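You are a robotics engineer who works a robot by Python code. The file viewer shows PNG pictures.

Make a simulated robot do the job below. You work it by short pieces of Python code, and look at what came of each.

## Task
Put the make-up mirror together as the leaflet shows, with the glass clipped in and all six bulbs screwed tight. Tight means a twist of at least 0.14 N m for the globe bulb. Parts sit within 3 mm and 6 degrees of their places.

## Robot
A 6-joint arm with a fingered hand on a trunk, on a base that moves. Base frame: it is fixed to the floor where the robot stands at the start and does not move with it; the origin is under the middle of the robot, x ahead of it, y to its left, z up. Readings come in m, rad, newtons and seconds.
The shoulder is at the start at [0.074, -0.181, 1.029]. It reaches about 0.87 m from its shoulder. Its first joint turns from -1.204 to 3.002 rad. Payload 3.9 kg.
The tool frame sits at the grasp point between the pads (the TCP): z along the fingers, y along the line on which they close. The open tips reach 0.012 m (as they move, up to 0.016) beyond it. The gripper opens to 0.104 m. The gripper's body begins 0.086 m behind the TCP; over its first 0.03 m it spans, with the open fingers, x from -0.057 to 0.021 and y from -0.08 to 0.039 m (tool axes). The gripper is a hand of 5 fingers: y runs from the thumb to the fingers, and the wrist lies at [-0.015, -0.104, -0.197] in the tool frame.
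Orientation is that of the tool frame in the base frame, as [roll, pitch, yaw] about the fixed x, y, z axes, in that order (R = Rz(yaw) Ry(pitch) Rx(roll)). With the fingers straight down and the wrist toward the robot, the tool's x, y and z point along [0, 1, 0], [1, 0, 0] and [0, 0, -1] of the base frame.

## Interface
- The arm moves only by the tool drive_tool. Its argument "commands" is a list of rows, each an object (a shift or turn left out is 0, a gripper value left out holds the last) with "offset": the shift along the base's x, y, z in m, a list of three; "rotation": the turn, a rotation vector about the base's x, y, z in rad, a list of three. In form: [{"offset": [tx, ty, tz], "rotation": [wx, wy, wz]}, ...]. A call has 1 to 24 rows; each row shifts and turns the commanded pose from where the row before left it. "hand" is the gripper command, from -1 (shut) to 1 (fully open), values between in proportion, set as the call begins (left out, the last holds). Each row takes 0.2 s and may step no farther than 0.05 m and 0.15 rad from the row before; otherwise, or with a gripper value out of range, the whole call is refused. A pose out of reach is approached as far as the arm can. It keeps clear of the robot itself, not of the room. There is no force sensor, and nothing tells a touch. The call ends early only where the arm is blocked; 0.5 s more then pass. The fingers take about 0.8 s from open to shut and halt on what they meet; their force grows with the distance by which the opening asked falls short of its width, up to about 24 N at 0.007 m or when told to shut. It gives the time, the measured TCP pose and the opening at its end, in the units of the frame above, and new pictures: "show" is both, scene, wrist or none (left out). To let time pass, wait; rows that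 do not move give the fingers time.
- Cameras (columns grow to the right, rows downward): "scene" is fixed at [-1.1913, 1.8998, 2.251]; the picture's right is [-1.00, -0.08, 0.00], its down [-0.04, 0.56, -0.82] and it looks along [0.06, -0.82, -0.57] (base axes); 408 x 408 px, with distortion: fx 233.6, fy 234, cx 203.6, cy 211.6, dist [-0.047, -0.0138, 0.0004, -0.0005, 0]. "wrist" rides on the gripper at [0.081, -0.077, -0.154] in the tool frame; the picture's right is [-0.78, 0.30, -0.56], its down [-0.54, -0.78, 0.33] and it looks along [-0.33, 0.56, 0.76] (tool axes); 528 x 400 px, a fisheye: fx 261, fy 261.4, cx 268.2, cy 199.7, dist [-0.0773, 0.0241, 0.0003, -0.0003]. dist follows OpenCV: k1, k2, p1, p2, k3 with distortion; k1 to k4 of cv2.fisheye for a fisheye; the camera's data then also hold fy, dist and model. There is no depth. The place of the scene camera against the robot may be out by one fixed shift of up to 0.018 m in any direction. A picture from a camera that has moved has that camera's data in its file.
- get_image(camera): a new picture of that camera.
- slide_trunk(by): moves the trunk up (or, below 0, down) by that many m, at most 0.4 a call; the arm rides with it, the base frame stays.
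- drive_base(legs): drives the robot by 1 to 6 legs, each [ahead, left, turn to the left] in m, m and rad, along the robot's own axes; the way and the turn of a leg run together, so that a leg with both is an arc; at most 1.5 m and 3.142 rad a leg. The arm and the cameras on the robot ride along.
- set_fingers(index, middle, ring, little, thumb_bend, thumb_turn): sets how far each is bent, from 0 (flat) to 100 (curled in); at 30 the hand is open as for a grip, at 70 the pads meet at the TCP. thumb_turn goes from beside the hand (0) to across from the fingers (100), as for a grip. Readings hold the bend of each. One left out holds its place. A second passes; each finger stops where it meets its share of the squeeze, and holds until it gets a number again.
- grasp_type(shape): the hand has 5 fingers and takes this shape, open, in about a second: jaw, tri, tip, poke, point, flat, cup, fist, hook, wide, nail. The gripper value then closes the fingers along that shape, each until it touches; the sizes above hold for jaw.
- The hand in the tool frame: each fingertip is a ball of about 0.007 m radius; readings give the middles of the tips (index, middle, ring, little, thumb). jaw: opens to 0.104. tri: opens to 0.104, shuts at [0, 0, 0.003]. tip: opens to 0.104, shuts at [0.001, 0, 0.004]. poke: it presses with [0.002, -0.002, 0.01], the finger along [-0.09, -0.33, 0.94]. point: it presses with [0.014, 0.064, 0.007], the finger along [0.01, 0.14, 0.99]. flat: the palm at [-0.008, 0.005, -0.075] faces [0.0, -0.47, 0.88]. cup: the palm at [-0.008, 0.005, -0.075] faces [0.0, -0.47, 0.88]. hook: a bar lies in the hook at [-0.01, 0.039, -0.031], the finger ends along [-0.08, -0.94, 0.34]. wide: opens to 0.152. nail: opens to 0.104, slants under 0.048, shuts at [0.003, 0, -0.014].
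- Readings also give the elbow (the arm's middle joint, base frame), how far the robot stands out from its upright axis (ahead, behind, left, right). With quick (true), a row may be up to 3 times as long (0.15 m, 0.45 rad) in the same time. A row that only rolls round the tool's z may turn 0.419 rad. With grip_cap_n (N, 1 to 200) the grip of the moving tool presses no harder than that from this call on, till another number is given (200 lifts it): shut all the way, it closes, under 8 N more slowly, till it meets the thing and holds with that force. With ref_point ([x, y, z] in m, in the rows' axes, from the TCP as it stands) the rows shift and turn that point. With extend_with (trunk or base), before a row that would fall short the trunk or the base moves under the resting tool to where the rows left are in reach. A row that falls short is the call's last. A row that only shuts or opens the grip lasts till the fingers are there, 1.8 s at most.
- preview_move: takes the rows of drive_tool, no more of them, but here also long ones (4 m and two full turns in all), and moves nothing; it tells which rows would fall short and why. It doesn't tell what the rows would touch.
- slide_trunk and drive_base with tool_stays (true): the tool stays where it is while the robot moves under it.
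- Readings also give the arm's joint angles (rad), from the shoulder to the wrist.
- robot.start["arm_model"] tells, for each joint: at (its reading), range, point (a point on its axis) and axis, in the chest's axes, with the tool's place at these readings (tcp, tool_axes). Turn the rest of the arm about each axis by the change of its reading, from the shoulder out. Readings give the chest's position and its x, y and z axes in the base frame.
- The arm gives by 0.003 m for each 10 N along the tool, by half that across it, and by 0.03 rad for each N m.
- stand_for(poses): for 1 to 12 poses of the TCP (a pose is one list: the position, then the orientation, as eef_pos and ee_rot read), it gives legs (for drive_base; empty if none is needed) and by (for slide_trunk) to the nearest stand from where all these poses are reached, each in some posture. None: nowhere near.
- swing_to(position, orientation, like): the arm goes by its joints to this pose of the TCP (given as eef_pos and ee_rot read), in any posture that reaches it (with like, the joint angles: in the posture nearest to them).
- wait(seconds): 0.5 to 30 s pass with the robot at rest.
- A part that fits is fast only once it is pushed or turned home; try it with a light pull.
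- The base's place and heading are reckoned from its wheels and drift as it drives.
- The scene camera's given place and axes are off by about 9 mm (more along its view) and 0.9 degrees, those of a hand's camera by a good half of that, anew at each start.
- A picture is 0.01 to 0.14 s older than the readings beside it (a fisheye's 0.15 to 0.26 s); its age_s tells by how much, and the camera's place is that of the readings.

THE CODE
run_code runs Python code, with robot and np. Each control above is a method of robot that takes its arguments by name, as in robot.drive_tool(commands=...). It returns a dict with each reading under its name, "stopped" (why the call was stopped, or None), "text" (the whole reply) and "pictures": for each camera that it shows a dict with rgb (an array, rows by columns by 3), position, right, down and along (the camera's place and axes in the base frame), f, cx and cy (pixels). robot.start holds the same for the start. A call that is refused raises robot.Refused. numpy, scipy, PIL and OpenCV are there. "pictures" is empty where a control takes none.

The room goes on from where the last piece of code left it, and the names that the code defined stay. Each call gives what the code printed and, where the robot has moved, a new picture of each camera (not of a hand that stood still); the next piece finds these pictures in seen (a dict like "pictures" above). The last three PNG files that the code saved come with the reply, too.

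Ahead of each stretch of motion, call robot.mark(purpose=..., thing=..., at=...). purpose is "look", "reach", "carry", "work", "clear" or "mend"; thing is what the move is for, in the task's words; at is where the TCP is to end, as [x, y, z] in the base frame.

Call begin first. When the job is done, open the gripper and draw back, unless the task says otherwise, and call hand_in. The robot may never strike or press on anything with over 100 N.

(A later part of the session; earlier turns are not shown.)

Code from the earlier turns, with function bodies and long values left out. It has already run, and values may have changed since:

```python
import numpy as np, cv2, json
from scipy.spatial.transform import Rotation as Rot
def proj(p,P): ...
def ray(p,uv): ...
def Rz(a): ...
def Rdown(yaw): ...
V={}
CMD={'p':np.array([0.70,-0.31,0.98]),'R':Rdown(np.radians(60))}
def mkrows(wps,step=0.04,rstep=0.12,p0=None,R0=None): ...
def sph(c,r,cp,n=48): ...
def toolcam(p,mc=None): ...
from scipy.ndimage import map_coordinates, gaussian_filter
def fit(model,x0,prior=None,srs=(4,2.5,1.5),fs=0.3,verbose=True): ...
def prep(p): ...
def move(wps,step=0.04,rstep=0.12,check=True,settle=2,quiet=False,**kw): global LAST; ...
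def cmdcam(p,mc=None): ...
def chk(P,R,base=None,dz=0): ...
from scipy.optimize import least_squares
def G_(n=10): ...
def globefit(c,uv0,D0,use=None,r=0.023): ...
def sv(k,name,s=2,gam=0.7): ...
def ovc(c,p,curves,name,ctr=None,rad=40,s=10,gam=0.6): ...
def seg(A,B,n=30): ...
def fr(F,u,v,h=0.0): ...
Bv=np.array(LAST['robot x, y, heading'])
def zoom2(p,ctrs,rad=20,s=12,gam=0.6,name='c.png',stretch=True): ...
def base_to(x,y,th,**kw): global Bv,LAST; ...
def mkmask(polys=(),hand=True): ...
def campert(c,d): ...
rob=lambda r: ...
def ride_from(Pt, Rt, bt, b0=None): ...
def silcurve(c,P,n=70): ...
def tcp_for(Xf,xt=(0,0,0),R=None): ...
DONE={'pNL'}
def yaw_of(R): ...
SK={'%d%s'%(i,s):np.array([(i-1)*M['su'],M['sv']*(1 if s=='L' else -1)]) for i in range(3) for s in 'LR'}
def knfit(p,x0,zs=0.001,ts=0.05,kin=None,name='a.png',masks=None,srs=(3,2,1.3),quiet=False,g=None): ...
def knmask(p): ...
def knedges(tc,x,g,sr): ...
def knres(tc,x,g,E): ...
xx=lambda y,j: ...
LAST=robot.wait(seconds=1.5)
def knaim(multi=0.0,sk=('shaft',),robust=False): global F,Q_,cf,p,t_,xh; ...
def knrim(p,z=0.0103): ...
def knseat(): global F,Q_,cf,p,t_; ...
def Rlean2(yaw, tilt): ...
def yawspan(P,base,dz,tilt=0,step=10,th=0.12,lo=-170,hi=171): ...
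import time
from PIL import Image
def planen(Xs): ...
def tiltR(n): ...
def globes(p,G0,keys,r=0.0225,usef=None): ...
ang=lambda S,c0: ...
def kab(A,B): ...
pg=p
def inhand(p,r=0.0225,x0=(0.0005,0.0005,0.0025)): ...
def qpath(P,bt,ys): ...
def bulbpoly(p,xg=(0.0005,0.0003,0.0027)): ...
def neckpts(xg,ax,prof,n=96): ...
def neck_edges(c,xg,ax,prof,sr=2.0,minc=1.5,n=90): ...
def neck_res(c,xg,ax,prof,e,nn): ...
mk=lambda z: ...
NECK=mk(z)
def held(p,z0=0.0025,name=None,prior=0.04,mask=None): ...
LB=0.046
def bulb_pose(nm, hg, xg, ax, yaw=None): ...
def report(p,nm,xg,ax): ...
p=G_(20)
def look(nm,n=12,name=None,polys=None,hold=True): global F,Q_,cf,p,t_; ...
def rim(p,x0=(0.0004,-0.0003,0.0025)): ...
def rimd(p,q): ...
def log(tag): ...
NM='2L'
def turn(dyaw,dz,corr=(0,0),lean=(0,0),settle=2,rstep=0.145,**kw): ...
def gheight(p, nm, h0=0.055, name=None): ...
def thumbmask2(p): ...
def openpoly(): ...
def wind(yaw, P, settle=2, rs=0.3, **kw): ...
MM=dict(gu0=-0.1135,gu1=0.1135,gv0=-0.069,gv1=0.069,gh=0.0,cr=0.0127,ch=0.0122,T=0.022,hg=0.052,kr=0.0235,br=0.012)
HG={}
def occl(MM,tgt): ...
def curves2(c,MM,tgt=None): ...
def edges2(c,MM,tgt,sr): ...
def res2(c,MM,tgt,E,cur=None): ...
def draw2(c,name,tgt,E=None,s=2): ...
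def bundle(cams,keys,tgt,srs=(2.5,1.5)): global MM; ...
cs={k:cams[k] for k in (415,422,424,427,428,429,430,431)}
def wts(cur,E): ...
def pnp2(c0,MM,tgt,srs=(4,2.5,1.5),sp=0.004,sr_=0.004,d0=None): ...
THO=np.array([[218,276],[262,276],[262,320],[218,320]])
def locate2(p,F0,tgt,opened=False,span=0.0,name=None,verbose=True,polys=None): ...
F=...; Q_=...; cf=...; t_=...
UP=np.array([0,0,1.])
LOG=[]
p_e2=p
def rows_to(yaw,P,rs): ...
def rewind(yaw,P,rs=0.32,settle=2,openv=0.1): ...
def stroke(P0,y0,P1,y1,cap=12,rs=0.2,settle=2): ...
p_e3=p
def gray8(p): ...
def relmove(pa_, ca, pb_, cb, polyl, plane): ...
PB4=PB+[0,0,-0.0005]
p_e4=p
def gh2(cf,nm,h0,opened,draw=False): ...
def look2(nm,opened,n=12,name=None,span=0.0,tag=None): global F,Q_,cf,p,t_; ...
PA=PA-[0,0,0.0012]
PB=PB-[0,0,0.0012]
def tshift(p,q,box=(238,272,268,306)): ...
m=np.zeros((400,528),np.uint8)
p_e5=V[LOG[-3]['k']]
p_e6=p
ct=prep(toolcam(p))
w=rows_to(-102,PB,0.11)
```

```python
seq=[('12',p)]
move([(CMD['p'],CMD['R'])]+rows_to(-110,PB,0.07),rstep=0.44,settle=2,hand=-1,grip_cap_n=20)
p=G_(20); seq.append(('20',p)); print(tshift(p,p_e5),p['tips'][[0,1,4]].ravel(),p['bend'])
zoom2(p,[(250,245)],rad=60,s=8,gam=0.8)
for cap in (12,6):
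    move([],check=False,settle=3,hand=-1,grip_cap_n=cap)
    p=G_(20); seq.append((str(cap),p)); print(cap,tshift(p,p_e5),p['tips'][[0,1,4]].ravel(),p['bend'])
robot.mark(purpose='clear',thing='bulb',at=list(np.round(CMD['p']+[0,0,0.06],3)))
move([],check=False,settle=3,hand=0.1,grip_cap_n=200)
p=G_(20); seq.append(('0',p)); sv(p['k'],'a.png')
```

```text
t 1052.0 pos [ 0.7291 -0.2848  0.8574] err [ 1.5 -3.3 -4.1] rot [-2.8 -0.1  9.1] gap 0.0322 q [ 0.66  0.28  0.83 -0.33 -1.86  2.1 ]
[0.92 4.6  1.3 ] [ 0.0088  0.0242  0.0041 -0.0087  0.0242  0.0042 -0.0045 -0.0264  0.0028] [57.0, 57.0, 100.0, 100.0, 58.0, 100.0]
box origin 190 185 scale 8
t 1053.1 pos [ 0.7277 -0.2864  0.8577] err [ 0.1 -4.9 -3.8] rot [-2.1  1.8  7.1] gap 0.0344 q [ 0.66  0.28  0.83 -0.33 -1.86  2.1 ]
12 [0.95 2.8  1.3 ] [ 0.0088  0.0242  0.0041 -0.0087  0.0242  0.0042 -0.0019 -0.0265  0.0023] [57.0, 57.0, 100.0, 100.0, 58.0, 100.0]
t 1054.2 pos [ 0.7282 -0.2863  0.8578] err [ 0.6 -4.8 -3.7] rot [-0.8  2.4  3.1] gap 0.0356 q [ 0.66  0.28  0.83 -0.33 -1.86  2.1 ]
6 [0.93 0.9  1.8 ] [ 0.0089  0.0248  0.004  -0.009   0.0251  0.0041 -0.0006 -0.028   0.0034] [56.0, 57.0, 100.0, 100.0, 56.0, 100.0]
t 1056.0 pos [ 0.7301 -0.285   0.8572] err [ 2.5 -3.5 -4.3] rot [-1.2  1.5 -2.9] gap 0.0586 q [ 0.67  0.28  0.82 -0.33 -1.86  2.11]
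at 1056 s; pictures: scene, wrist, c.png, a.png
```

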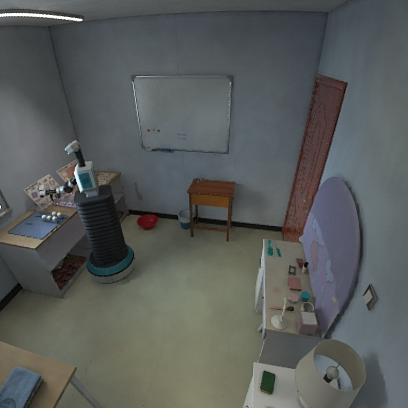

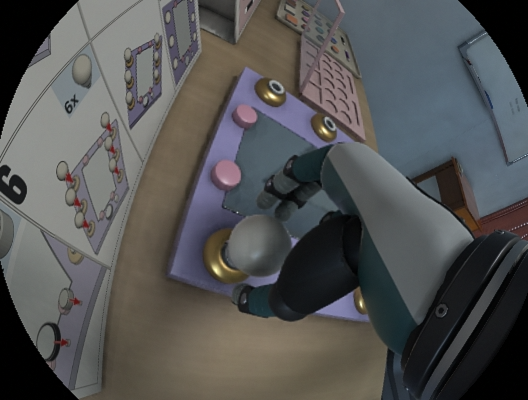

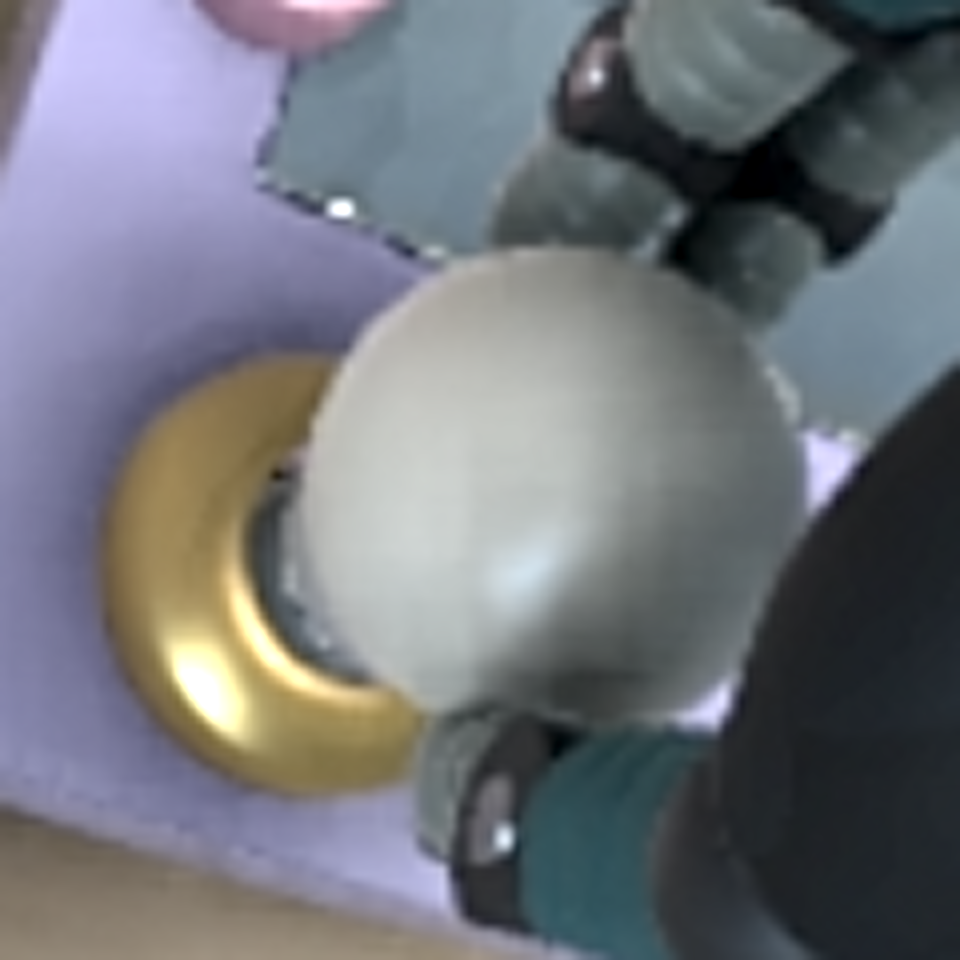

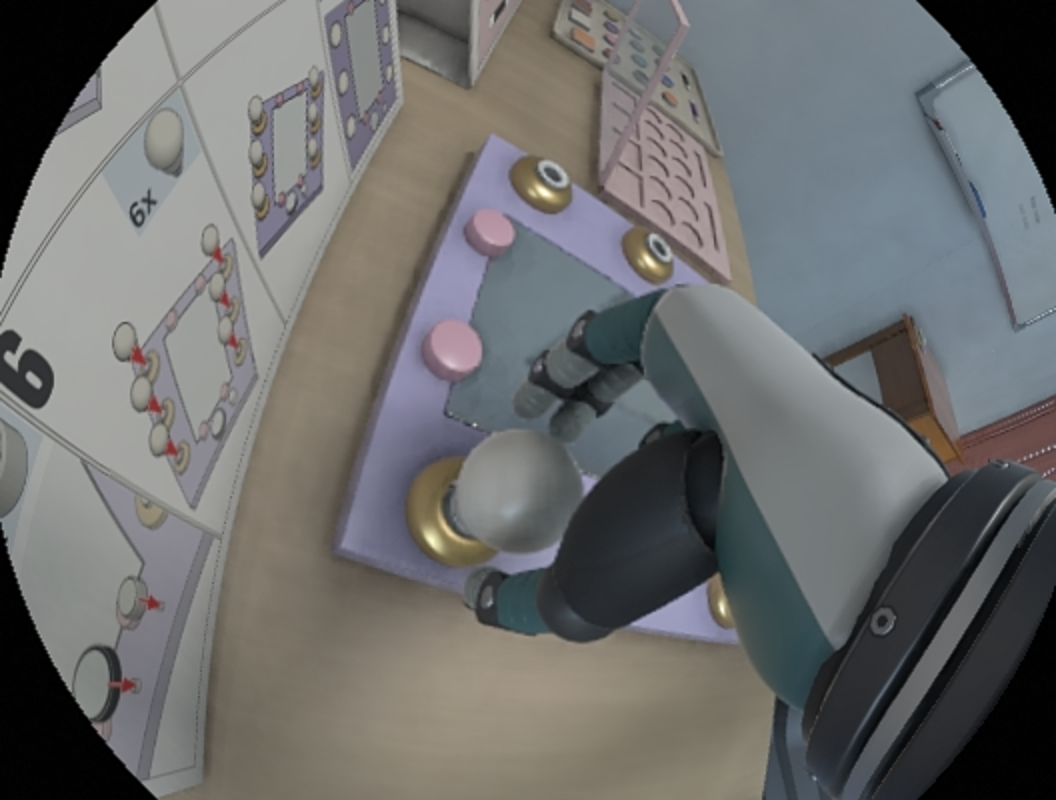

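```python
cf,F,Q_,t_=locate2(p,F,'2L',opened=True); x=gh2(cf,'2L',0.05,True); print(np.round(x*1000,2))
def camflow(pa_,ca,pb_,polys):
    # camera motion between two nearly equal views from tracked scene features (frame axes)
    Xs=[];Bs=[]
    for polyl,plane in polys:
        m=np.zeros((400,528),np.uint8); cv2.fillPoly(m,[np.array(polyl,np.int32)],255)
        a=cv2.goodFeaturesToTrack(gray8(pa_),80,0.03,5,mask=m); b,st,_=cv2.calcOpticalFlowPyrLK(gray8(pa_),gray8(pb_),a,None,winSize=(13,13),maxLevel=2)
        a=a[st[:,0]==1,0]; b=b[st[:,0]==1,0]; d=ray(ca,a)
        X=ca['position']+d*(plane if np.isscalar(plane) else (((plane[0]-ca['position'])@plane[1])/(d@plane[1]))[:,None]); Xs.append(X); Bs.append(b)
    X=np.vstack(Xs); b=np.vstack(Bs)
    s=least_squares(lambda d: rob((proj(campert(ca,d),X)-b).ravel()/0.1),np.zeros(6),x_scale=0.001); d=s.x
    arm=np.r_[SK[NM],0.05]-ca['position']; return d[:3]+np.cross(d[3:],arm),d[3:]
PL_=[([(10,240),(40,70),(110,5),(195,5),(195,60),(100,270),(90,380),(50,340)],(np.array([0.225,0,-0.02]),np.array([-0.88,0,0.47]))),([(455,40),(485,25),(525,120),(525,175),(500,170)],1.8),([(425,165),(460,150),(525,200),(480,228)],1.8),([(275,5),(345,5),(365,135),(300,95)],(np.array([0,0,-0.01]),np.array([0,0,1.]))),([(200,90),(245,62),(290,90),(250,125),(235,195),(205,190)],(np.array([0,0,0.008]),np.array([0,0,1.])))]
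for nm_,q in seq[1:]:
    dt,dr=camflow(p,cf,q,PL_); print(nm_,'TCP shift mm',np.round(dt*1000,2),'turn mrad',np.round(dr*1000,2))
```

```text
loc med 0.13 172 186 F [ 0.6118 -0.3782  0.8091] -9.74 tilt [-0.   1.1] TCP-socket [ 0.33  1.4  52.4 ]
[49.66  0.11 22.34]
20 TCP shift mm [-0.11 -0.68  0.22] turn mrad [-1.94  1.95 14.39]
12 TCP shift mm [-1.39 -1.02  0.1 ] turn mrad [-0.6  -1.38 10.18]
6 TCP shift mm [-1.04 -0.73  0.17] turn mrad [-1.26  1.11  5.99]
0 TCP shift mm [ 0. -0.  0.] turn mrad [-0. -0.  0.]
at 1056 s; pictures: none, as the robot has not moved
```

```python
DONE.add('b2L'); HG['2L']=0.0498; MM['hg']=0.0498
GF={k:Q0_ for k,Q0_ in []}
# tray bulbs in the present commanded frame, from the last view that showed them
q=V[[l for l in LOG if l['tag']=='open6'][0]['k']]; c=cmdcam(q)
BU={1:(0.531,0.060),2:(0.600,0.051),3:(0.670,0.042),4:(0.521,-0.015),5:(0.590,-0.024)}
LEAN=np.radians(-5)
def Rs(yaw,lean=None): return Rdown(np.radians(yaw))@Rot.from_rotvec([0,LEAN if lean is None else lean,0]).as_matrix()
_R2=Rlean2
def yawspan2(P,bt,lean=None,th=0.15,step=5):
    global Rlean2
    Rlean2=lambda a,t: Rs(a,lean)
    try: return yawspan(P,bt,0,th=th,step=step,lo=-150,hi=140)
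    finally: Rlean2=_R2
t0=time.time()
P=fr(F,*SK['2R'],0.055); print(P)
for bx,by in [(0.11,-0.18),(0.108,-0.22),(0.10,-0.27)]:
    d=P[:2]-[bx,by]; b=np.arctan2(d[1],d[0])
    for rb in (0.68,0.75,0.82):
        print((bx,by,round(b+rb,2)),round(np.linalg.norm(d),3),yawspan2(P,(bx,by,b+rb)))
print(time.time()-t0)
```

```text
[ 0.6887 -0.5066  0.8641]
(0.11, -0.18, np.float64(0.17)) 0.664 (190, -100, 90, 1.01)
(0.11, -0.18, np.float64(0.24)) 0.664 (200, -105, 95, 1.01)
(0.11, -0.18, np.float64(0.31)) 0.664 (215, -115, 100, 1.02)
(0.108, -0.22, np.float64(0.22)) 0.648 (205, -105, 100, 1.01)
(0.108, -0.22, np.float64(0.29)) 0.648 (225, -115, 110, 1.01)
(0.108, -0.22, np.float64(0.36)) 0.648 (210, -95, 115, 1.01)
(0.1, -0.27, np.float64(0.3)) 0.634 (225, -110, 115, 1.0)
(0.1, -0.27, np.float64(0.37)) 0.634 (215, -95, 120, 1.0)
(0.1, -0.27, np.float64(0.44)) 0.634 (205, -85, 120, 1.01)
2.5277910232543945
at 1056 s; pictures: none, as the robot has not moved
```

```python
E_=seg(np.array([0.035,-0.186,-0.008]),np.array([0.0925,-0.183,0.145]),25)
c430=locate2(V[435],F,'2L',opened=True)[0]
q=V[415]; c415=cs[415]
ims=[ovc(c,c,[E_],None,rad=65,s=4,gam=0.6) for c in (cf,c430,c415)]
Image.fromarray(np.hstack(ims)).save('b.png')
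for k in (3,5,2):
  for bt in [tuple(Bv),(0.10,-0.04,0.6),(0.10,-0.04,0.8),(0.08,-0.1,0.8),(0.1,-0.12,0.7)]:
    print(k,np.round(bt,2),[(y,chk(np.r_[BU[k],0.838],Rs(y),bt)[0],chk(np.r_[BU[k],0.93],Rs(y),bt)[0]) for y in (39,60,83,110,129)])
```

```text
loc med 0.08 246 263 F [ 0.6118 -0.3764  0.8088] -9.81 tilt [-0.1 -4.1] TCP-socket [ 0.43 -0.05 55.79]
3 [ 0.12 -0.05  0.44] [(39, np.float64(-0.02), np.float64(-0.03)), (60, np.float64(0.09), np.float64(0.09)), (83, np.float64(0.2), np.float64(0.22)), (110, np.float64(0.3), np.float64(0.19)), (129, np.float64(0.29), np.float64(0.05))]
3 [ 0.1  -0.04  0.6 ] [(39, np.float64(0.17), np.float64(0.21)), (60, np.float64(0.29), np.float64(0.34)), (83, np.float64(0.41), np.float64(0.45)), (110, np.float64(0.44), np.float64(0.26)), (129, np.float64(0.28), np.float64(0.09))]
3 [ 0.1  -0.04  0.8 ] [(39, np.float64(0.38), np.float64(0.49)), (60, np.float64(0.51), np.float64(0.53)), (83, np.float64(0.64), np.float64(0.61)), (110, np.float64(0.61), np.float64(0.52)), (129, np.float64(0.38), np.float64(0.27))]
3 [ 0.08 -0.1   0.8 ] [(39, np.float64(0.31), np.float64(0.37)), (60, np.float64(0.42), np.float64(0.5)), (83, np.float64(0.54), np.float64(0.58)), (110, np.float64(0.56), np.float64(0.4)), (129, np.float64(0.38), np.float64(0.21))]
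3 [ 0.1  -0.12  0.7 ] [(39, np.float64(0.14), np.float64(0.16)), (60, np.float64(0.24), np.float64(0.28)), (83, np.float64(0.36), np.float64(0.41)), (110, np.float64(0.46), np.float64(0.32)), (129, np.float64(0.37), np.float64(0.16))]
5 [ 0.12 -0.05  0.44] [(39, np.float64(-0.09), np.float64(-0.1)), (60, np.float64(0.06), np.float64(0.08)), (83, np.float64(0.2), np.float64(0.26)), (110, np.float64(0.29), np.float64(0.1)), (129, np.float64(0.11), -1)]
5 [ 0.1  -0.04  0.6 ] [(39, np.float64(0.14), np.float64(0.2)), (60, np.float64(0.3), np.float64(0.33)), (83, np.float64(0.45), np.float64(0.39)), (110, np.float64(0.47), np.float64(0.38)), (129, np.float64(0.25), np.float64(0.15))]
5 [ 0.1  -0.04  0.8 ] [(39, np.float64(0.37), np.float64(0.2)), (60, np.float64(0.44), np.float64(0.22)), (83, np.float64(0.49), -1), (110, np.float64(0.61), np.float64(0.15)), (129, np.float64(0.6), np.float64(0.37))]
5 [ 0.08 -0.1   0.8 ] [(39, np.float64(0.25), np.float64(0.34)), (60, np.float64(0.4), np.float64(0.34)), (83, np.float64(0.57), np.float64(0.39)), (110, np.float64(0.66), np.float64(0.54)), (129, np.float64(0.43), np.float64(0.38))]
5 [ 0.1  -0.12  0.7 ] [(39, np.float64(0.03), np.float64(0.05)), (60, np.float64(0.18), np.float64(0.24)), (83, np.float64(0.34), np.float64(0.43)), (110, np.float64(0.45), np.float64(0.34)), (129, np.float64(0.29), np.float64(0.15))]
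2 [ 0.12 -0.05  0.44] [(39, np.float64(-0.23), -1), (60, np.float64(-0.1), np.float64(-0.13)), (83, np.float64(0.04), np.float64(0.04)), (110, np.float64(0.15), np.float64(0.09)), (129, np.float64(0.17), -1)]
2 [ 0.1  -0.04  0.6 ] [(39, np.float64(-0.02), np.float64(-0.02)), (60, np.float64(0.11), np.float64(0.14)), (83, np.float64(0.26), np.float64(0.32)), (110, np.float64(0.36), np.float64(0.22)), (129, np.float64(0.22), np.float64(0.05))]
2 [ 0.1  -0.04  0.8 ] [(39, np.float64(0.18), np.float64(0.25)), (60, np.float64(0.34), np.float64(0.34)), (83, np.float64(0.5), np.float64(0.38)), (110, np.float64(0.61), np.float64(0.52)), (129, np.float64(0.41), np.float64(0.34))]
2 [ 0.08 -0.1   0.8 ] [(39, np.float64(0.12), np.float64(0.15)), (60, np.float64(0.25), np.float64(0.31)), (83, np.float64(0.39), np.float64(0.48)), (110, np.float64(0.5), np.float64(0.39)), (129, np.float64(0.36), np.float64(0.21))]
2 [ 0.1  -0.12  0.7 ] [(39, np.float64(-0.06), np.float64(-0.08)), (60, np.float64(0.05), np.float64(0.06)), (83, np.float64(0.19), np.float64(0.23)), (110, np.float64(0.31), np.float64(0.25)), (129, np.float64(0.3), np.float64(0.1))]
at 1056 s; pictures: b.png
```

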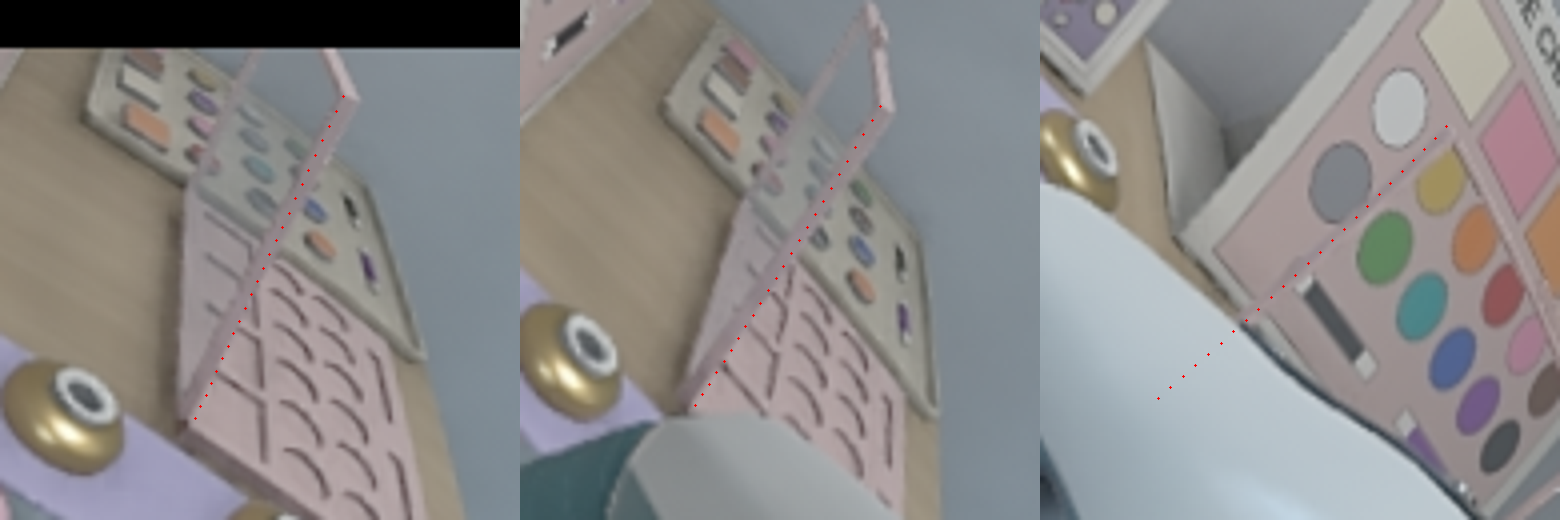

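```python
def ypath(P0,y0,l0,P1,y1,l1,rs=0.25,step=0.045,ease=False):
    n=int(max(np.ceil(abs(np.radians(y1-y0))/rs),np.ceil(np.linalg.norm(np.array(P1)-P0)/step),1))
    return [(np.array(P0)+(np.array(P1)-P0)*s,Rs(y0+(y1-y0)*s,l0+(l1-l0)*s)) for s in np.arange(1,n+1)/n]
def qmove(w,settle=2,quiet=False,**kw):
    rows,_,_=mkrows(w,0.14,0.44)
    for i in range(0,1):
        t=robot.preview_move(commands=rows[:24])['text']; assert 'every row is in reach' in t,t
    return move(w,step=0.14,rstep=0.44,settle=settle,check=False,quick=True,quiet=quiet,**kw)
def lean_of(R): return float(np.arcsin(np.clip(R[2,0],-1,1)))
print('lean test',lean_of(Rs(20,-0.05)),yaw_of(Rs(20,-0.05)))
def to_bulb(k,bt,yaw,lean,z=0.925,zl=0.895):
    Pl,Rl=ride_from(np.r_[BU[k],z],Rs(yaw,lean),np.array(bt)); yl=yaw+np.degrees(Bv[2]-bt[2])
    m1,m2=chk(Pl,Rl)[0],chk(np.r_[BU[k],0.838],Rs(yaw,lean),bt)[0]; print('margins',m1,m2,np.round(Pl,3),round(yl)); assert m1>0.1 and m2>0.2
    P0=CMD['p'].copy(); y0=yaw_of(CMD['R']); l0=lean_of(CMD['R']); P1=P0+[0,0,0.02]; P2=P0+[0,0,0.048]
    robot.mark(purpose='reach',thing='bulb',at=[BU[k][0],BU[k][1],0.838])
    qmove([(P1,CMD['R']),(P2,Rs(y0+8,l0))]+ypath(P2,y0+8,l0,Pl,yl,lean),settle=0)
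    base_to(*bt)
    move([(np.r_[BU[k],zl],Rs(yaw,lean))],settle=3)
    return G_()
assert abs(lean_of(Rs(20,-0.05))+0.05)<1e-6
p=to_bulb(3,(0.10,-0.08,0.75),83,np.radians(-3)); sv(p['k'],'a.png')
```

```text
lean test -0.05 19.999999999999996
margins 0.54 0.5 [ 0.695 -0.106  0.925] 65
t 1059.9 pos [ 0.6979 -0.1111  0.9205] err [ 2.6 -4.6 -4.5] rot [ 4.7 -0.7 -3.2] gap 0.0585 q [ 0.28  0.45  1.77  0.8  -1.45 -0.56]
t 1061.4 stopped None pos [0.6714 0.0364 0.9205] rot [3.14  0.05  3.009] gap 0.0585 q [ 0.28  0.44  0.    1.77  0.79 -1.45 -0.56] bend [47.0, 48.0, 95.0, 96.0, 48.0, 100.0]
base [0.1009, -0.0804, 0.743] [0.561, 0.324, 0.294, 0.416]
ridden cmd - reading [0.5 0.6 4.5] [-1.9 -2.1  2.3] None
t 1063.0 pos [0.6693 0.0408 0.8909] err [-0.7 -1.2 -4.1] rot [ 3.   3.  -2.3] gap 0.0585 q [ 0.27  0.4   1.7   0.76 -1.4  -0.63]
at 1063 s; pictures: scene, wrist, a.png
```

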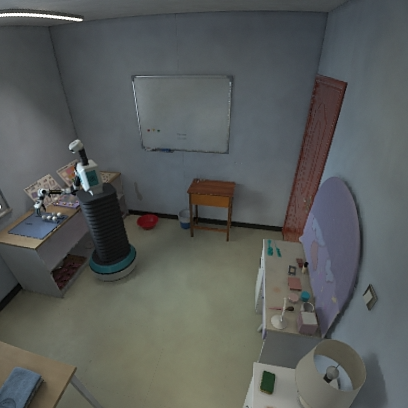

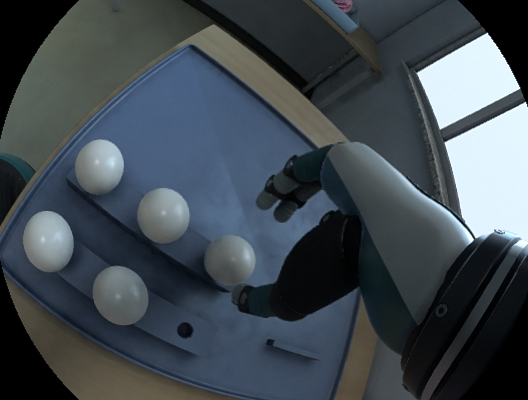

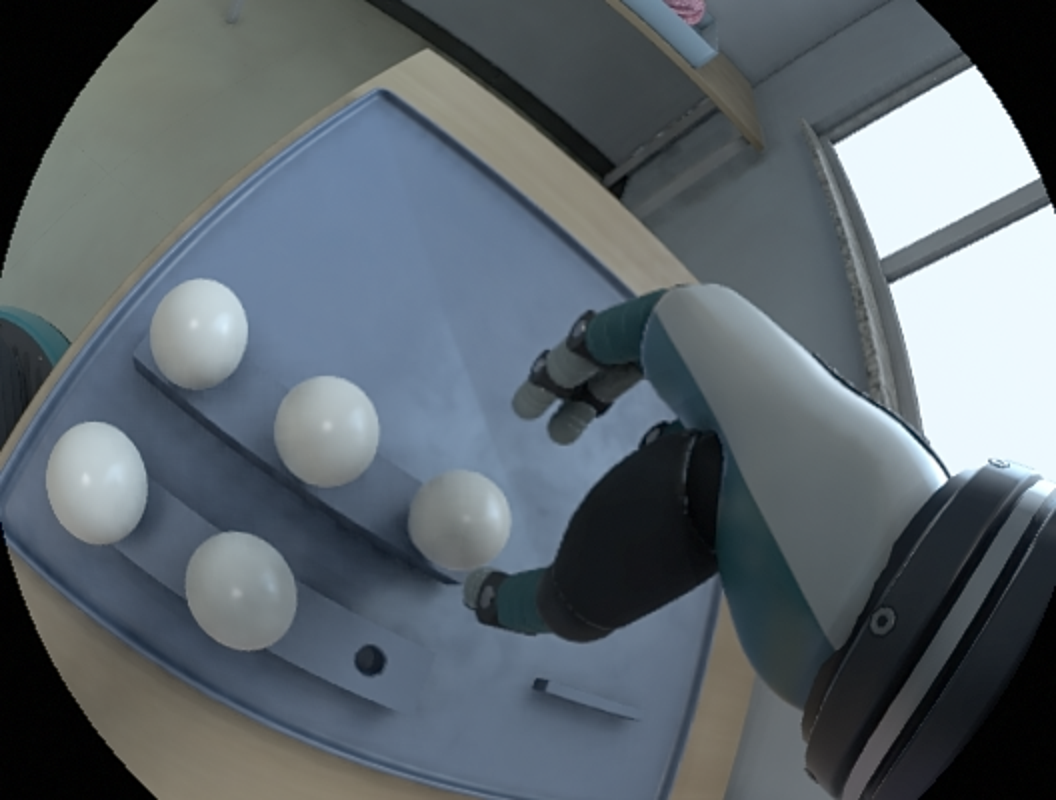

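```python
def tray_globes(p,keys,z=0.838,verbose=True):
    c=cmdcam(p); c['mask']=mkmask([THO],hand=False); a=p['rgb'].astype(float); white=gaussian_filter((a[...,0]>0.86*a[...,2])*1.0*(a[...,0]<1.15*a[...,2]),1.0)
    best_=None
    for dx in np.arange(-0.024,0.0241,0.003):
        for dy in np.arange(-0.024,0.0241,0.003):
            s=0
            for k in keys:
                X=np.r_[np.array(BU[k])+[dx,dy],z]; f=lambda r: np.mean(map_coordinates(white,proj(c,sph(X,r,c['position'],24)).T[::-1],order=1,mode='nearest')); s+=f(0.019)+f(0.01)-f(0.027)
            if best_ is None or s>best_[0]: best_=(s,dx,dy)
    o={}
    for k in keys:
        X=np.r_[np.array(BU[k])+best_[1:],z]; up=proj(c,(X+[0,0,-0.01])[None])[0]-proj(c,X[None])[0]; a0=np.degrees(np.arctan2(up[1],up[0])); d=X-c['position']; obl=np.hypot(*d[:2])/-d[2]>0.45
        o[k]=globefit(c,proj(c,X[None])[0],np.linalg.norm(d),r=0.02245,use=(lambda S,c0: np.abs((ang(S,c0)-a0+180)%360-180)>45) if obl else None)
        if verbose: print(k,np.round(o[k],4),'med',round(float(np.median(np.abs(fit.s.fun)))*0.3,3),len(fit.s.fun))
    return o
def on_plane(p,X,z):
    c=cmdcam(p); d=X-c['position']; return c['position']+d*(z-c['position'][2])/d[2]
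GB=tray_globes(p,[1,2,3,4,5]); print('normal',np.round(planen(list(GB.values()))*1000,1))
zs=np.median([g[2] for g in GB.values()]); g=on_plane(p,GB[3],0.5*(zs+GB[3][2])); print(g)
for k in GB: BU[k]=tuple(GB[k][:2])
XG=np.array([0.0004,-0.0001,0.0025]); Rp=CMD['R'].copy(); Tp=g-Rp@XG
move([(Tp+[0,0,0.033],Rp,0.025),(Tp+[0,0,0.0005],Rp,0.012)],settle=3)
p=G_(); pbefore=p
def inhand_open(p,x0=(0.0005,0.0,0.0025)):
    ct=prep(toolcam(p)); X0=np.array(x0)
    x=globefit(ct,proj(ct,X0[None])[0],np.linalg.norm(X0-ct['position']),use=lambda S,c0:((ang(S,c0)>-160)&(ang(S,c0)<-8))|((ang(S,c0)>58)&(ang(S,c0)<125)),r=0.02245)
    print('globe in tool',np.round(x*1000,2),'med',round(float(np.median(np.abs(fit.s.fun)))*0.3,3),len(fit.s.fun)); return x
x=inhand_open(p)
G2=tray_globes(p,[1,2,4,5]); R_,tt=kab([GB[k] for k in G2],[G2[k] for k in G2]); print('by neighbours',np.round(CMD['R'].T@(R_@g+tt-CMD['p'])*1000,2))
zoom2(p,[(255,248)],rad=60,s=8,gam=0.7)
```

```text
1 [0.5366 0.0607 0.84  ] med 0.075 69
2 [0.6058 0.051  0.8406] med 0.077 96
3 [0.6758 0.0414 0.8396] med 0.108 52
4 [ 0.5261 -0.0138  0.8402] med 0.074 96
5 [ 0.5955 -0.0237  0.8409] med 0.051 96
normal [   0.9    6.4 1000. ]
[0.6757 0.0413 0.8399]
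t 1064.4 pos [0.6737 0.0405 0.8403] err [-2.2 -0.8 -2.6] rot [ 3.   3.  -2.3] gap 0.0585 q [ 0.27  0.36  1.55  0.74 -1.29 -0.74]
globe in tool [ 3.46 -8.19 -6.95] med 0.316 55
1 [0.5379 0.0594 0.8395] med 0.079 70
2 [0.6072 0.0497 0.8399] med 0.065 72
4 [ 0.5275 -0.0152  0.84  ] med 0.076 72
5 [ 0.5968 -0.0251  0.8405] med 0.067 96
by neighbours [-1.02 -1.24  4.02]
box origin 195 188 scale 8
at 1064 s; pictures: scene, wrist, c.png
```

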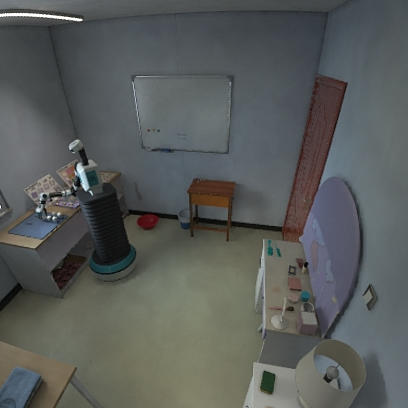

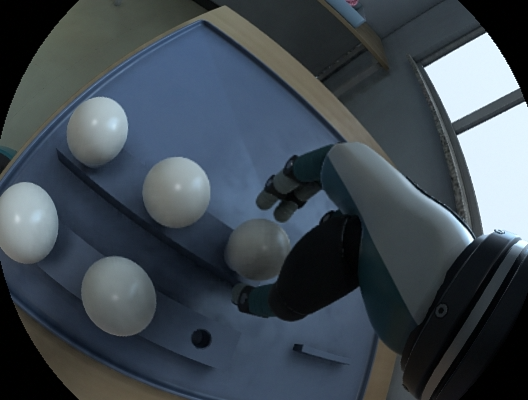

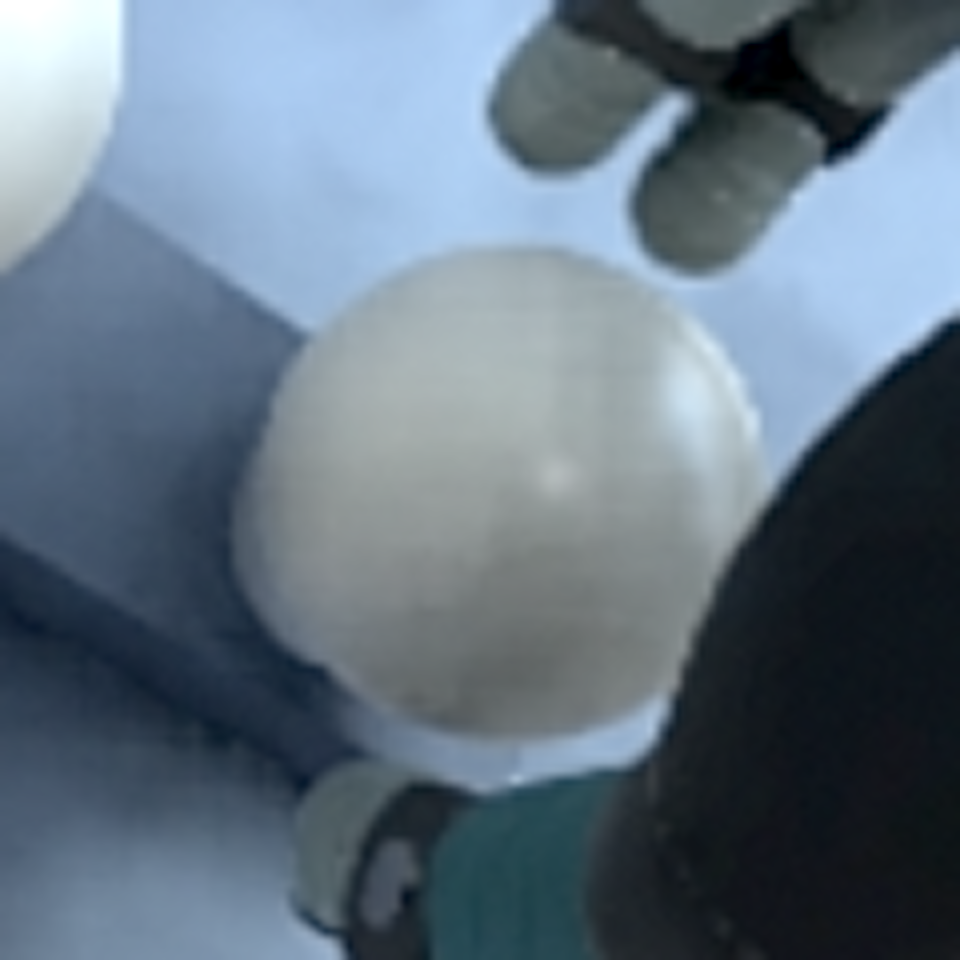

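```python
xn=CMD['R'].T@(R_@g+tt-CMD['p']); x=inhand_open(p,xn)
ct=prep(toolcam(p)); d=x-ct['position']; x=ct['position']+d*(xn[2]-ct['position'][2])/d[2]; print(np.round(x*1000,2))
def pick(xn,nm,cap=12):
    global p,pg
    Tp=CMD['p']+CMD['R']@(xn-XG)
    move([(Tp,None)],settle=1,quiet=True)
    move([],check=False,settle=3,hand=-1,grip_cap_n=cap)
    assert 0.03<LAST['finger_gap']<0.042
    robot.mark(purpose='carry',thing='bulb',at=list(np.round(fr(F,*SK[nm],0.06),3)))
    move([(CMD['p']+[0,0,0.024],None,0.008),(CMD['p']+[0,0,0.05],None,0.015)],settle=2)
    p=G_(25)
pick(0.5*(x+xn),'2R'); ph=p
xh,ah=held(p,name='a.png')
zoom2(p,[(255,248)],rad=60,s=8,gam=0.7)
```

```text
globe in tool [ 3.49 -8.25 -7.04] med 0.339 55
[-1.83 -3.1   4.02]
t 1066.7 pos [0.6764 0.0387 0.8384] err [-1.2 -0.4 -3.1] rot [ 3.   3.  -2.3] gap 0.0365 q [ 0.27  0.37  1.54  0.75 -1.28 -0.74]
t 1068.3 pos [0.6782 0.0391 0.8874] err [ 0.6  0.  -4.1] rot [ 1.   3.3 -2.4] gap 0.0359 q [ 0.29  0.41  1.66  0.77 -1.39 -0.65]
globe in tool [-0.4   1.17  3.34] med 0.155 49
globe [0.   0.75 2.5 ] axis mrad [91. -5.] 35 med 0.13
box origin 195 188 scale 8
at 1068 s; pictures: scene, wrist, a.png, c.png
```

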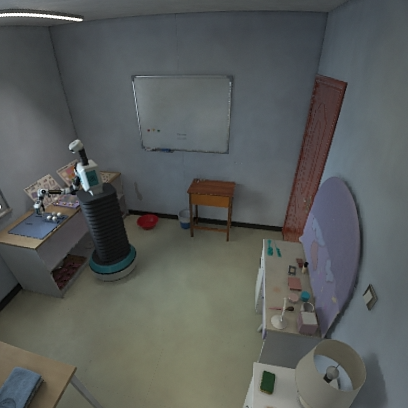

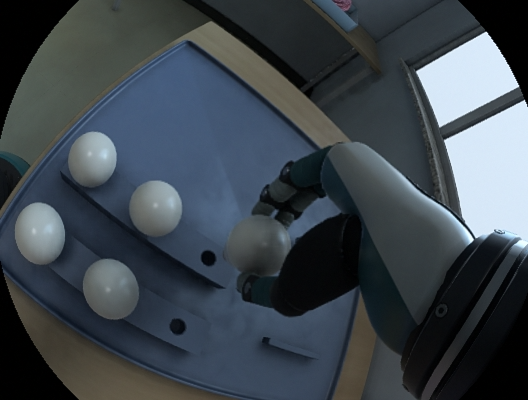

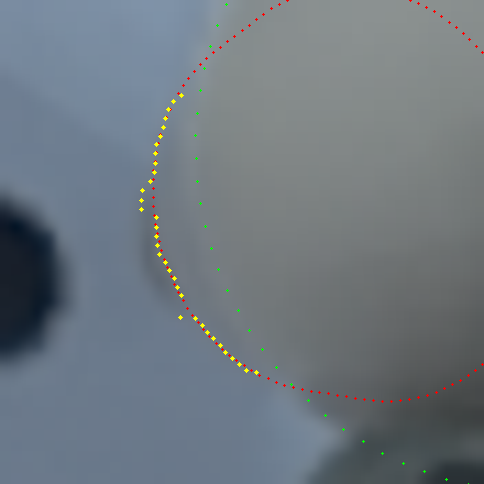

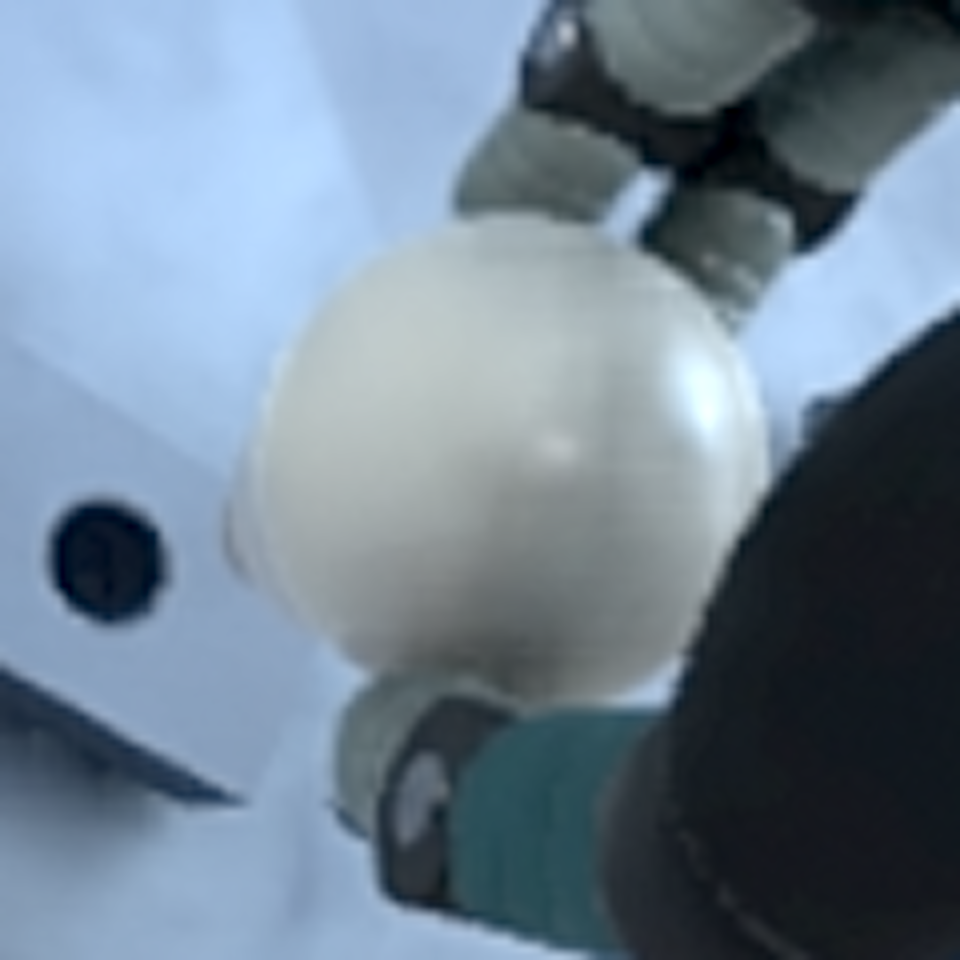

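```python
def to_socket(nm,bt,yaw,lean,z=0.96,zl=0.925):
    Tg=fr(F,*SK[nm],0.06)
    Pl,Rl=ride_from(np.r_[Tg[:2],z],Rs(yaw,lean),np.array(bt)); yl=yaw+np.degrees(Bv[2]-bt[2])
    sw=[Rz((bt[2]-Bv[2])*s)@(Pl-[Bv[0],Bv[1],0])+np.r_[Bv[:2]+(np.array(bt[:2])-Bv[:2])*s,0] for s in np.linspace(0,1,21)]
    m1,m2=chk(Pl,Rl)[0],chk(Tg,Rs(yaw,lean),bt)[0]; xm=max(a[0] for a in sw); print('margins',m1,m2,np.round(Pl,3),round(yl),'xmax',round(xm,3)); assert m1>0.08 and m2>0.1 and xm<0.8
    P0=CMD['p'].copy(); y0=yaw_of(CMD['R']); l0=lean_of(CMD['R']); P1=P0+(Pl-P0)*0.2; P1[2]=z-0.025; y1=y0+0.2*(yl-y0)
    robot.mark(purpose='carry',thing='bulb',at=list(np.round(Tg,3)))
    move([(P1,Rs(y1,l0))]+ypath(P1,y1,l0,Pl,yl,lean,rs=0.14,step=0.04),step=0.048,rstep=0.149,settle=0)
    assert LAST['finger_gap']>0.03
    base_to(*bt)
    move([(np.r_[Tg[:2],zl],Rs(yaw,lean))],settle=3)
    return G_(15)
xg=xh.copy(); ax=ah.copy(); NM='2R'
p=to_socket('2R',(0.108,-0.22,0.29),102,-0.091,z=0.96,zl=0.935); sv(p['k'],'a.png')
cf,F,Q_,t_=locate2(p,F,'2R',span=0.012,name='b.png')
```

```text
margins 0.15 0.28 [ 0.748 -0.084  0.96 ] 128 xmax 0.749
t 1070.4 pos [ 0.7477 -0.0842  0.9559] err [-0.7 -0.3 -4.1] rot [-3.9  0.8 -0.1] gap 0.0357 q [ 0.62  0.72  1.2   1.29 -1.86 -1.56]
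t 1072.6 stopped None pos [ 0.6902 -0.5108  0.9561] rot [ 3.138  0.09  -2.931] gap 0.0358 q [ 0.62  0.72  0.    1.2   1.29 -1.86 -1.57] bend [57.0, 57.0, 100.0, 100.0, 55.0, 100.0]
base [0.1094, -0.2223, 0.297] [0.529, 0.304, 0.284, 0.596]
ridden cmd - reading [1.9 6.  3.9] [-3.3 -1.7  5.5] None
t 1074.1 pos [ 0.6874 -0.5135  0.9313] err [-1.3 -6.9 -3.7] rot [ 2.7  4.6 -6.5] gap 0.0358 q [ 0.59  0.72  1.16  1.28 -1.81 -1.61]
loc med 0.11 418 452 F [ 0.6134 -0.378   0.8099] -9.44 tilt [-2.9  3.3] TCP-socket [ -1.74  -1.4  125.1 ]
at 1074 s; pictures: scene, wrist, a.png, b.png
```

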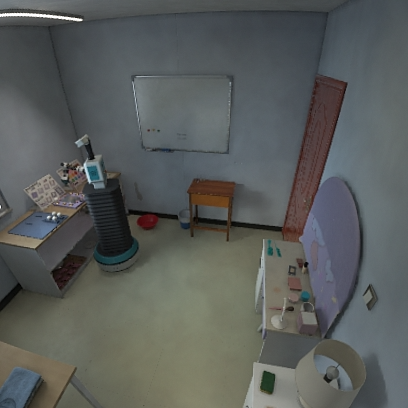

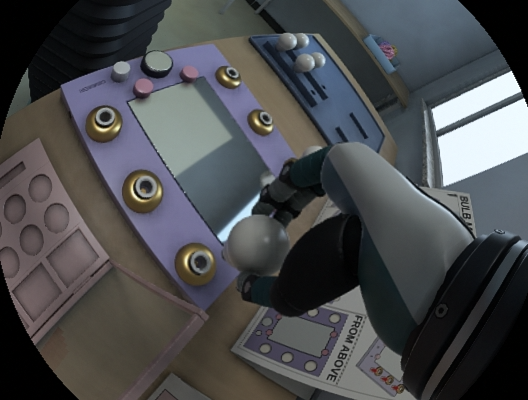

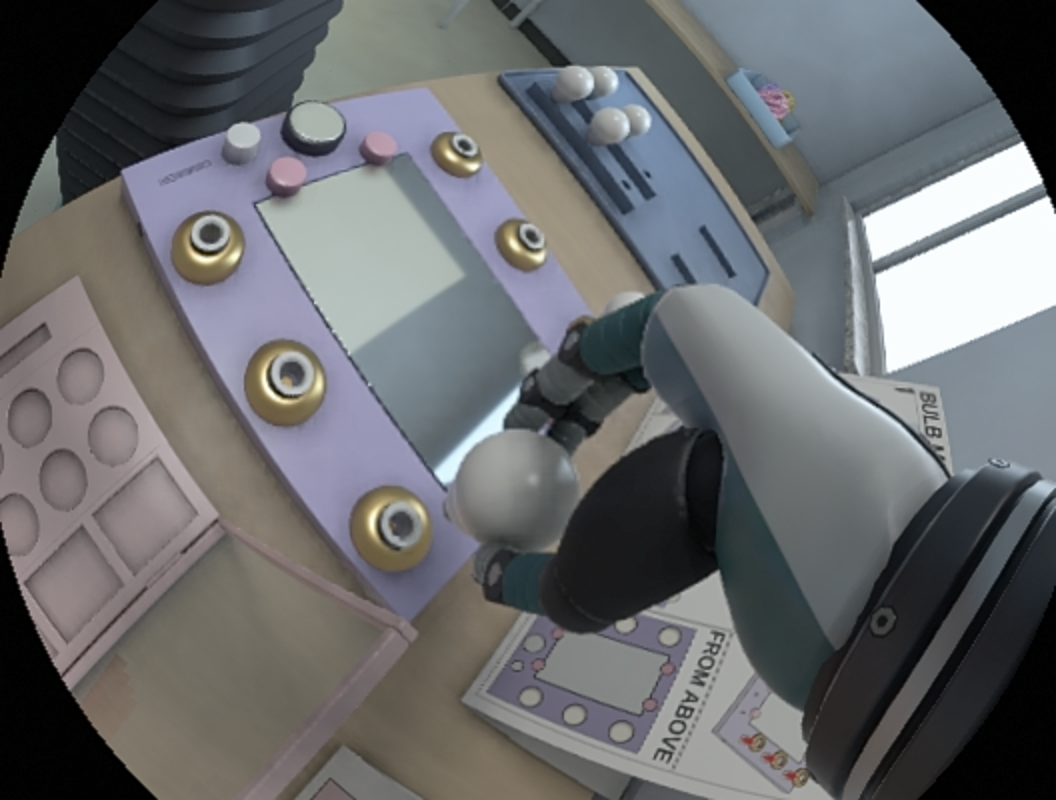

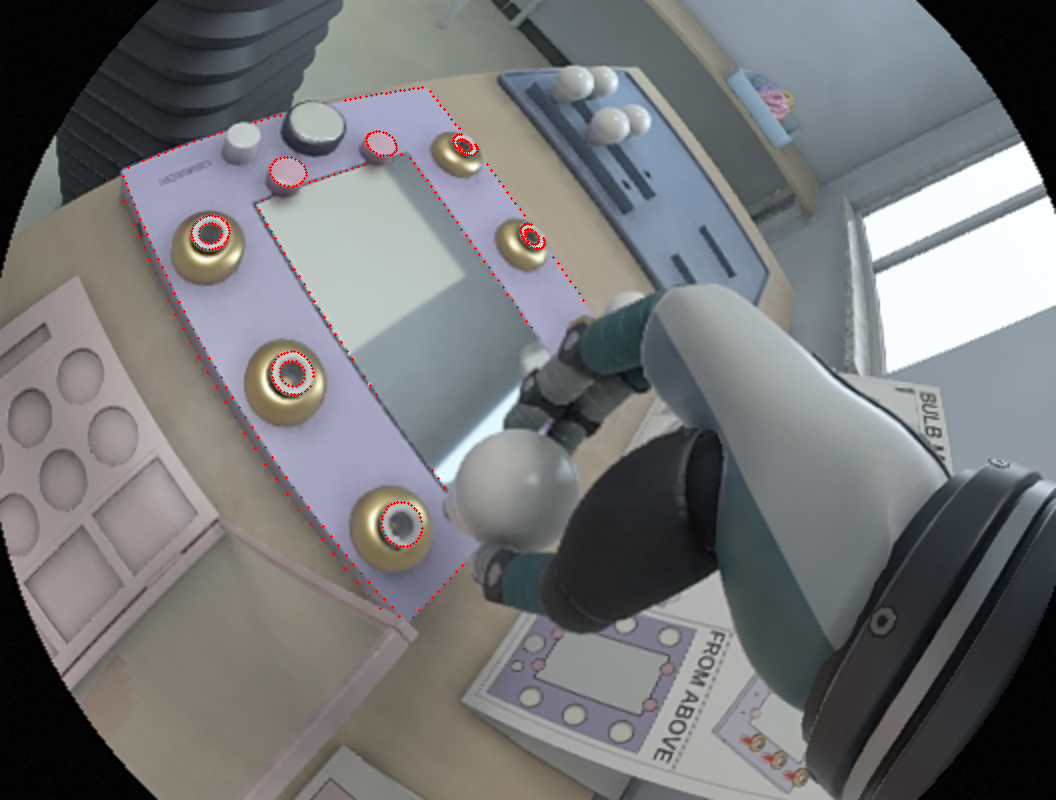

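```python
zoom2(p,[(204,315)],rad=16,s=16,gam=0.8)
def tri3(obs):
    A=np.zeros((3,3)); b=np.zeros(3)
    for c,uv in obs:
        d=np.atleast_2d(ray(c,np.array(uv,float)))[0]; Pm=np.eye(3)-np.outer(d,d); A+=Pm; b+=Pm@c['position']
    X=np.linalg.solve(A,b); return X,[np.round(proj(c,X[None])[0]-uv,1) for c,uv in obs]
print(proj(cf,np.array([[0.0925,-0.183,0.145]])), proj(c430,np.array([[0.0925,-0.183,0.145]])),proj(c415,np.array([[0.0925,-0.183,0.145]])))
print(tri3([(cf,(207.5,316.5)),(c430,proj(c430,np.array([[0.0925,-0.183,0.145]]))[0]),(c415,proj(c415,np.array([[0.0925,-0.183,0.145]]))[0])]))
Tg=fr(F,*SK['2R'],0.056)
print([(y,chk(Tg,Rs(y))[0]) for y in (112,108,104,100,60,0,-60,-100,-108,-112,-116,-120)])
x2,a2=held(p,name='a.png')
```

```text
box origin 188 299 scale 16
[[206.752 314.677]] [[389.6121  65.1043]] [[457.1734 127.2311]]
(array([ 0.0929, -0.1834,  0.145 ]), [array([-0.6, -0.8]), array([-0.2, -0.3]), array([ 0., -0.])])
[(112, np.float64(0.14)), (108, np.float64(0.24)), (104, np.float64(0.27)), (100, np.float64(0.31)), (60, np.float64(0.72)), (0, np.float64(0.6)), (-60, np.float64(0.42)), (-100, np.float64(0.19)), (-108, np.float64(0.16)), (-112, np.float64(0.15)), (-116, np.float64(0.15)), (-120, np.float64(0.08))]
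globe in tool [0.44 0.97 3.07] med 0.084 45
globe [0.71 0.68 2.5 ] axis mrad [100.  -5.] 34 med 0.2
at 1074 s; pictures: c.png, a.png
```

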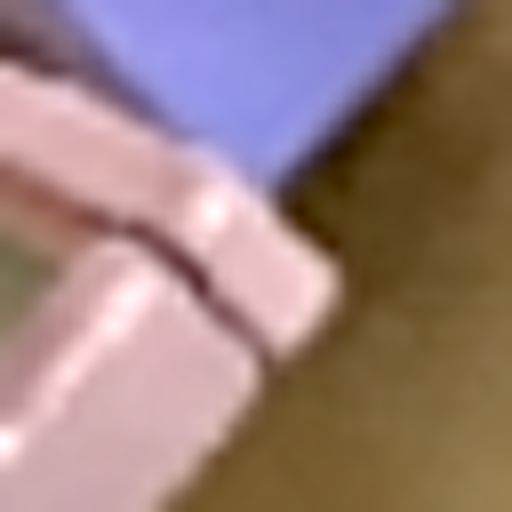

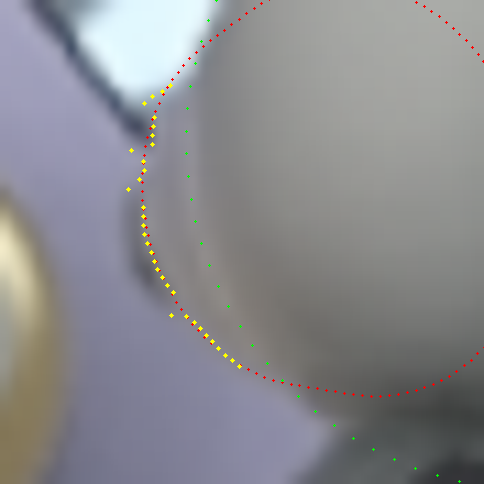

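```python
xg=np.array([0.0004,0.0007,0.0025]); ax=np.array([0.093,-0.005,1.]); ax/=np.linalg.norm(ax)
def bulb_pose(nm,hg,xg,ax,yaw=None):
    R=CMD['R'] if yaw is None else Rz(np.radians(yaw-yaw_of(CMD['R'])))@CMD['R']
    w=np.cross(R@ax,-(0.5*Q_[:,2]+0.5*UP)); R=Rot.from_rotvec(w).as_matrix()@R
    return tcp_for(np.r_[SK[nm],hg],xg,R),R
def hover(nm,yaw=None,gap=0.007):
    global p,cf,F,Q_,t_
    Tp,Rp=bulb_pose(nm,0.0178+gap+LB,xg,ax,yaw)
    move([(Tp+[0,0,0.008],Rp,0.025),(Tp,Rp,0.008)],settle=3)
    p=G_(20); cf,F,Q_,t_=locate2(p,F,nm); report(p,nm,xg,ax)
    ct=prep(toolcam(p)); t=np.linspace(0,2*np.pi,48,endpoint=False); C=np.stack([np.cos(t),np.sin(t),0*t],1)
    ovc(ct,p,[sph(xg,0.0225,ct['position'],96),silcurve(ct,neckpts(xg,ax,NECK),140),xg+0.044*ax+0.0063*C],'c.png',ctr=(228,256),rad=22,s=18,gam=0.6)
hover('2R',104)
```

```text
t 1075.3 pos [ 0.6895 -0.5106  0.8802] err [-1.6 -4.3 -3. ] rot [ 4.5  0.8 -1.1] gap 0.0356 q [ 0.65  0.64  0.95  1.16 -1.76 -1.8 ]
loc med 0.17 375 422 F [ 0.6137 -0.3778  0.8089] -9.71 tilt [-0.5  1.8] TCP-socket [ 0.5  -0.27 74.35]
globe-socket [0.07 0.31] h 71.82 | tip [0.11 0.33] h 25.8 | lean mrad [1. 0.]
at 1075 s; pictures: scene, wrist, c.png
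```

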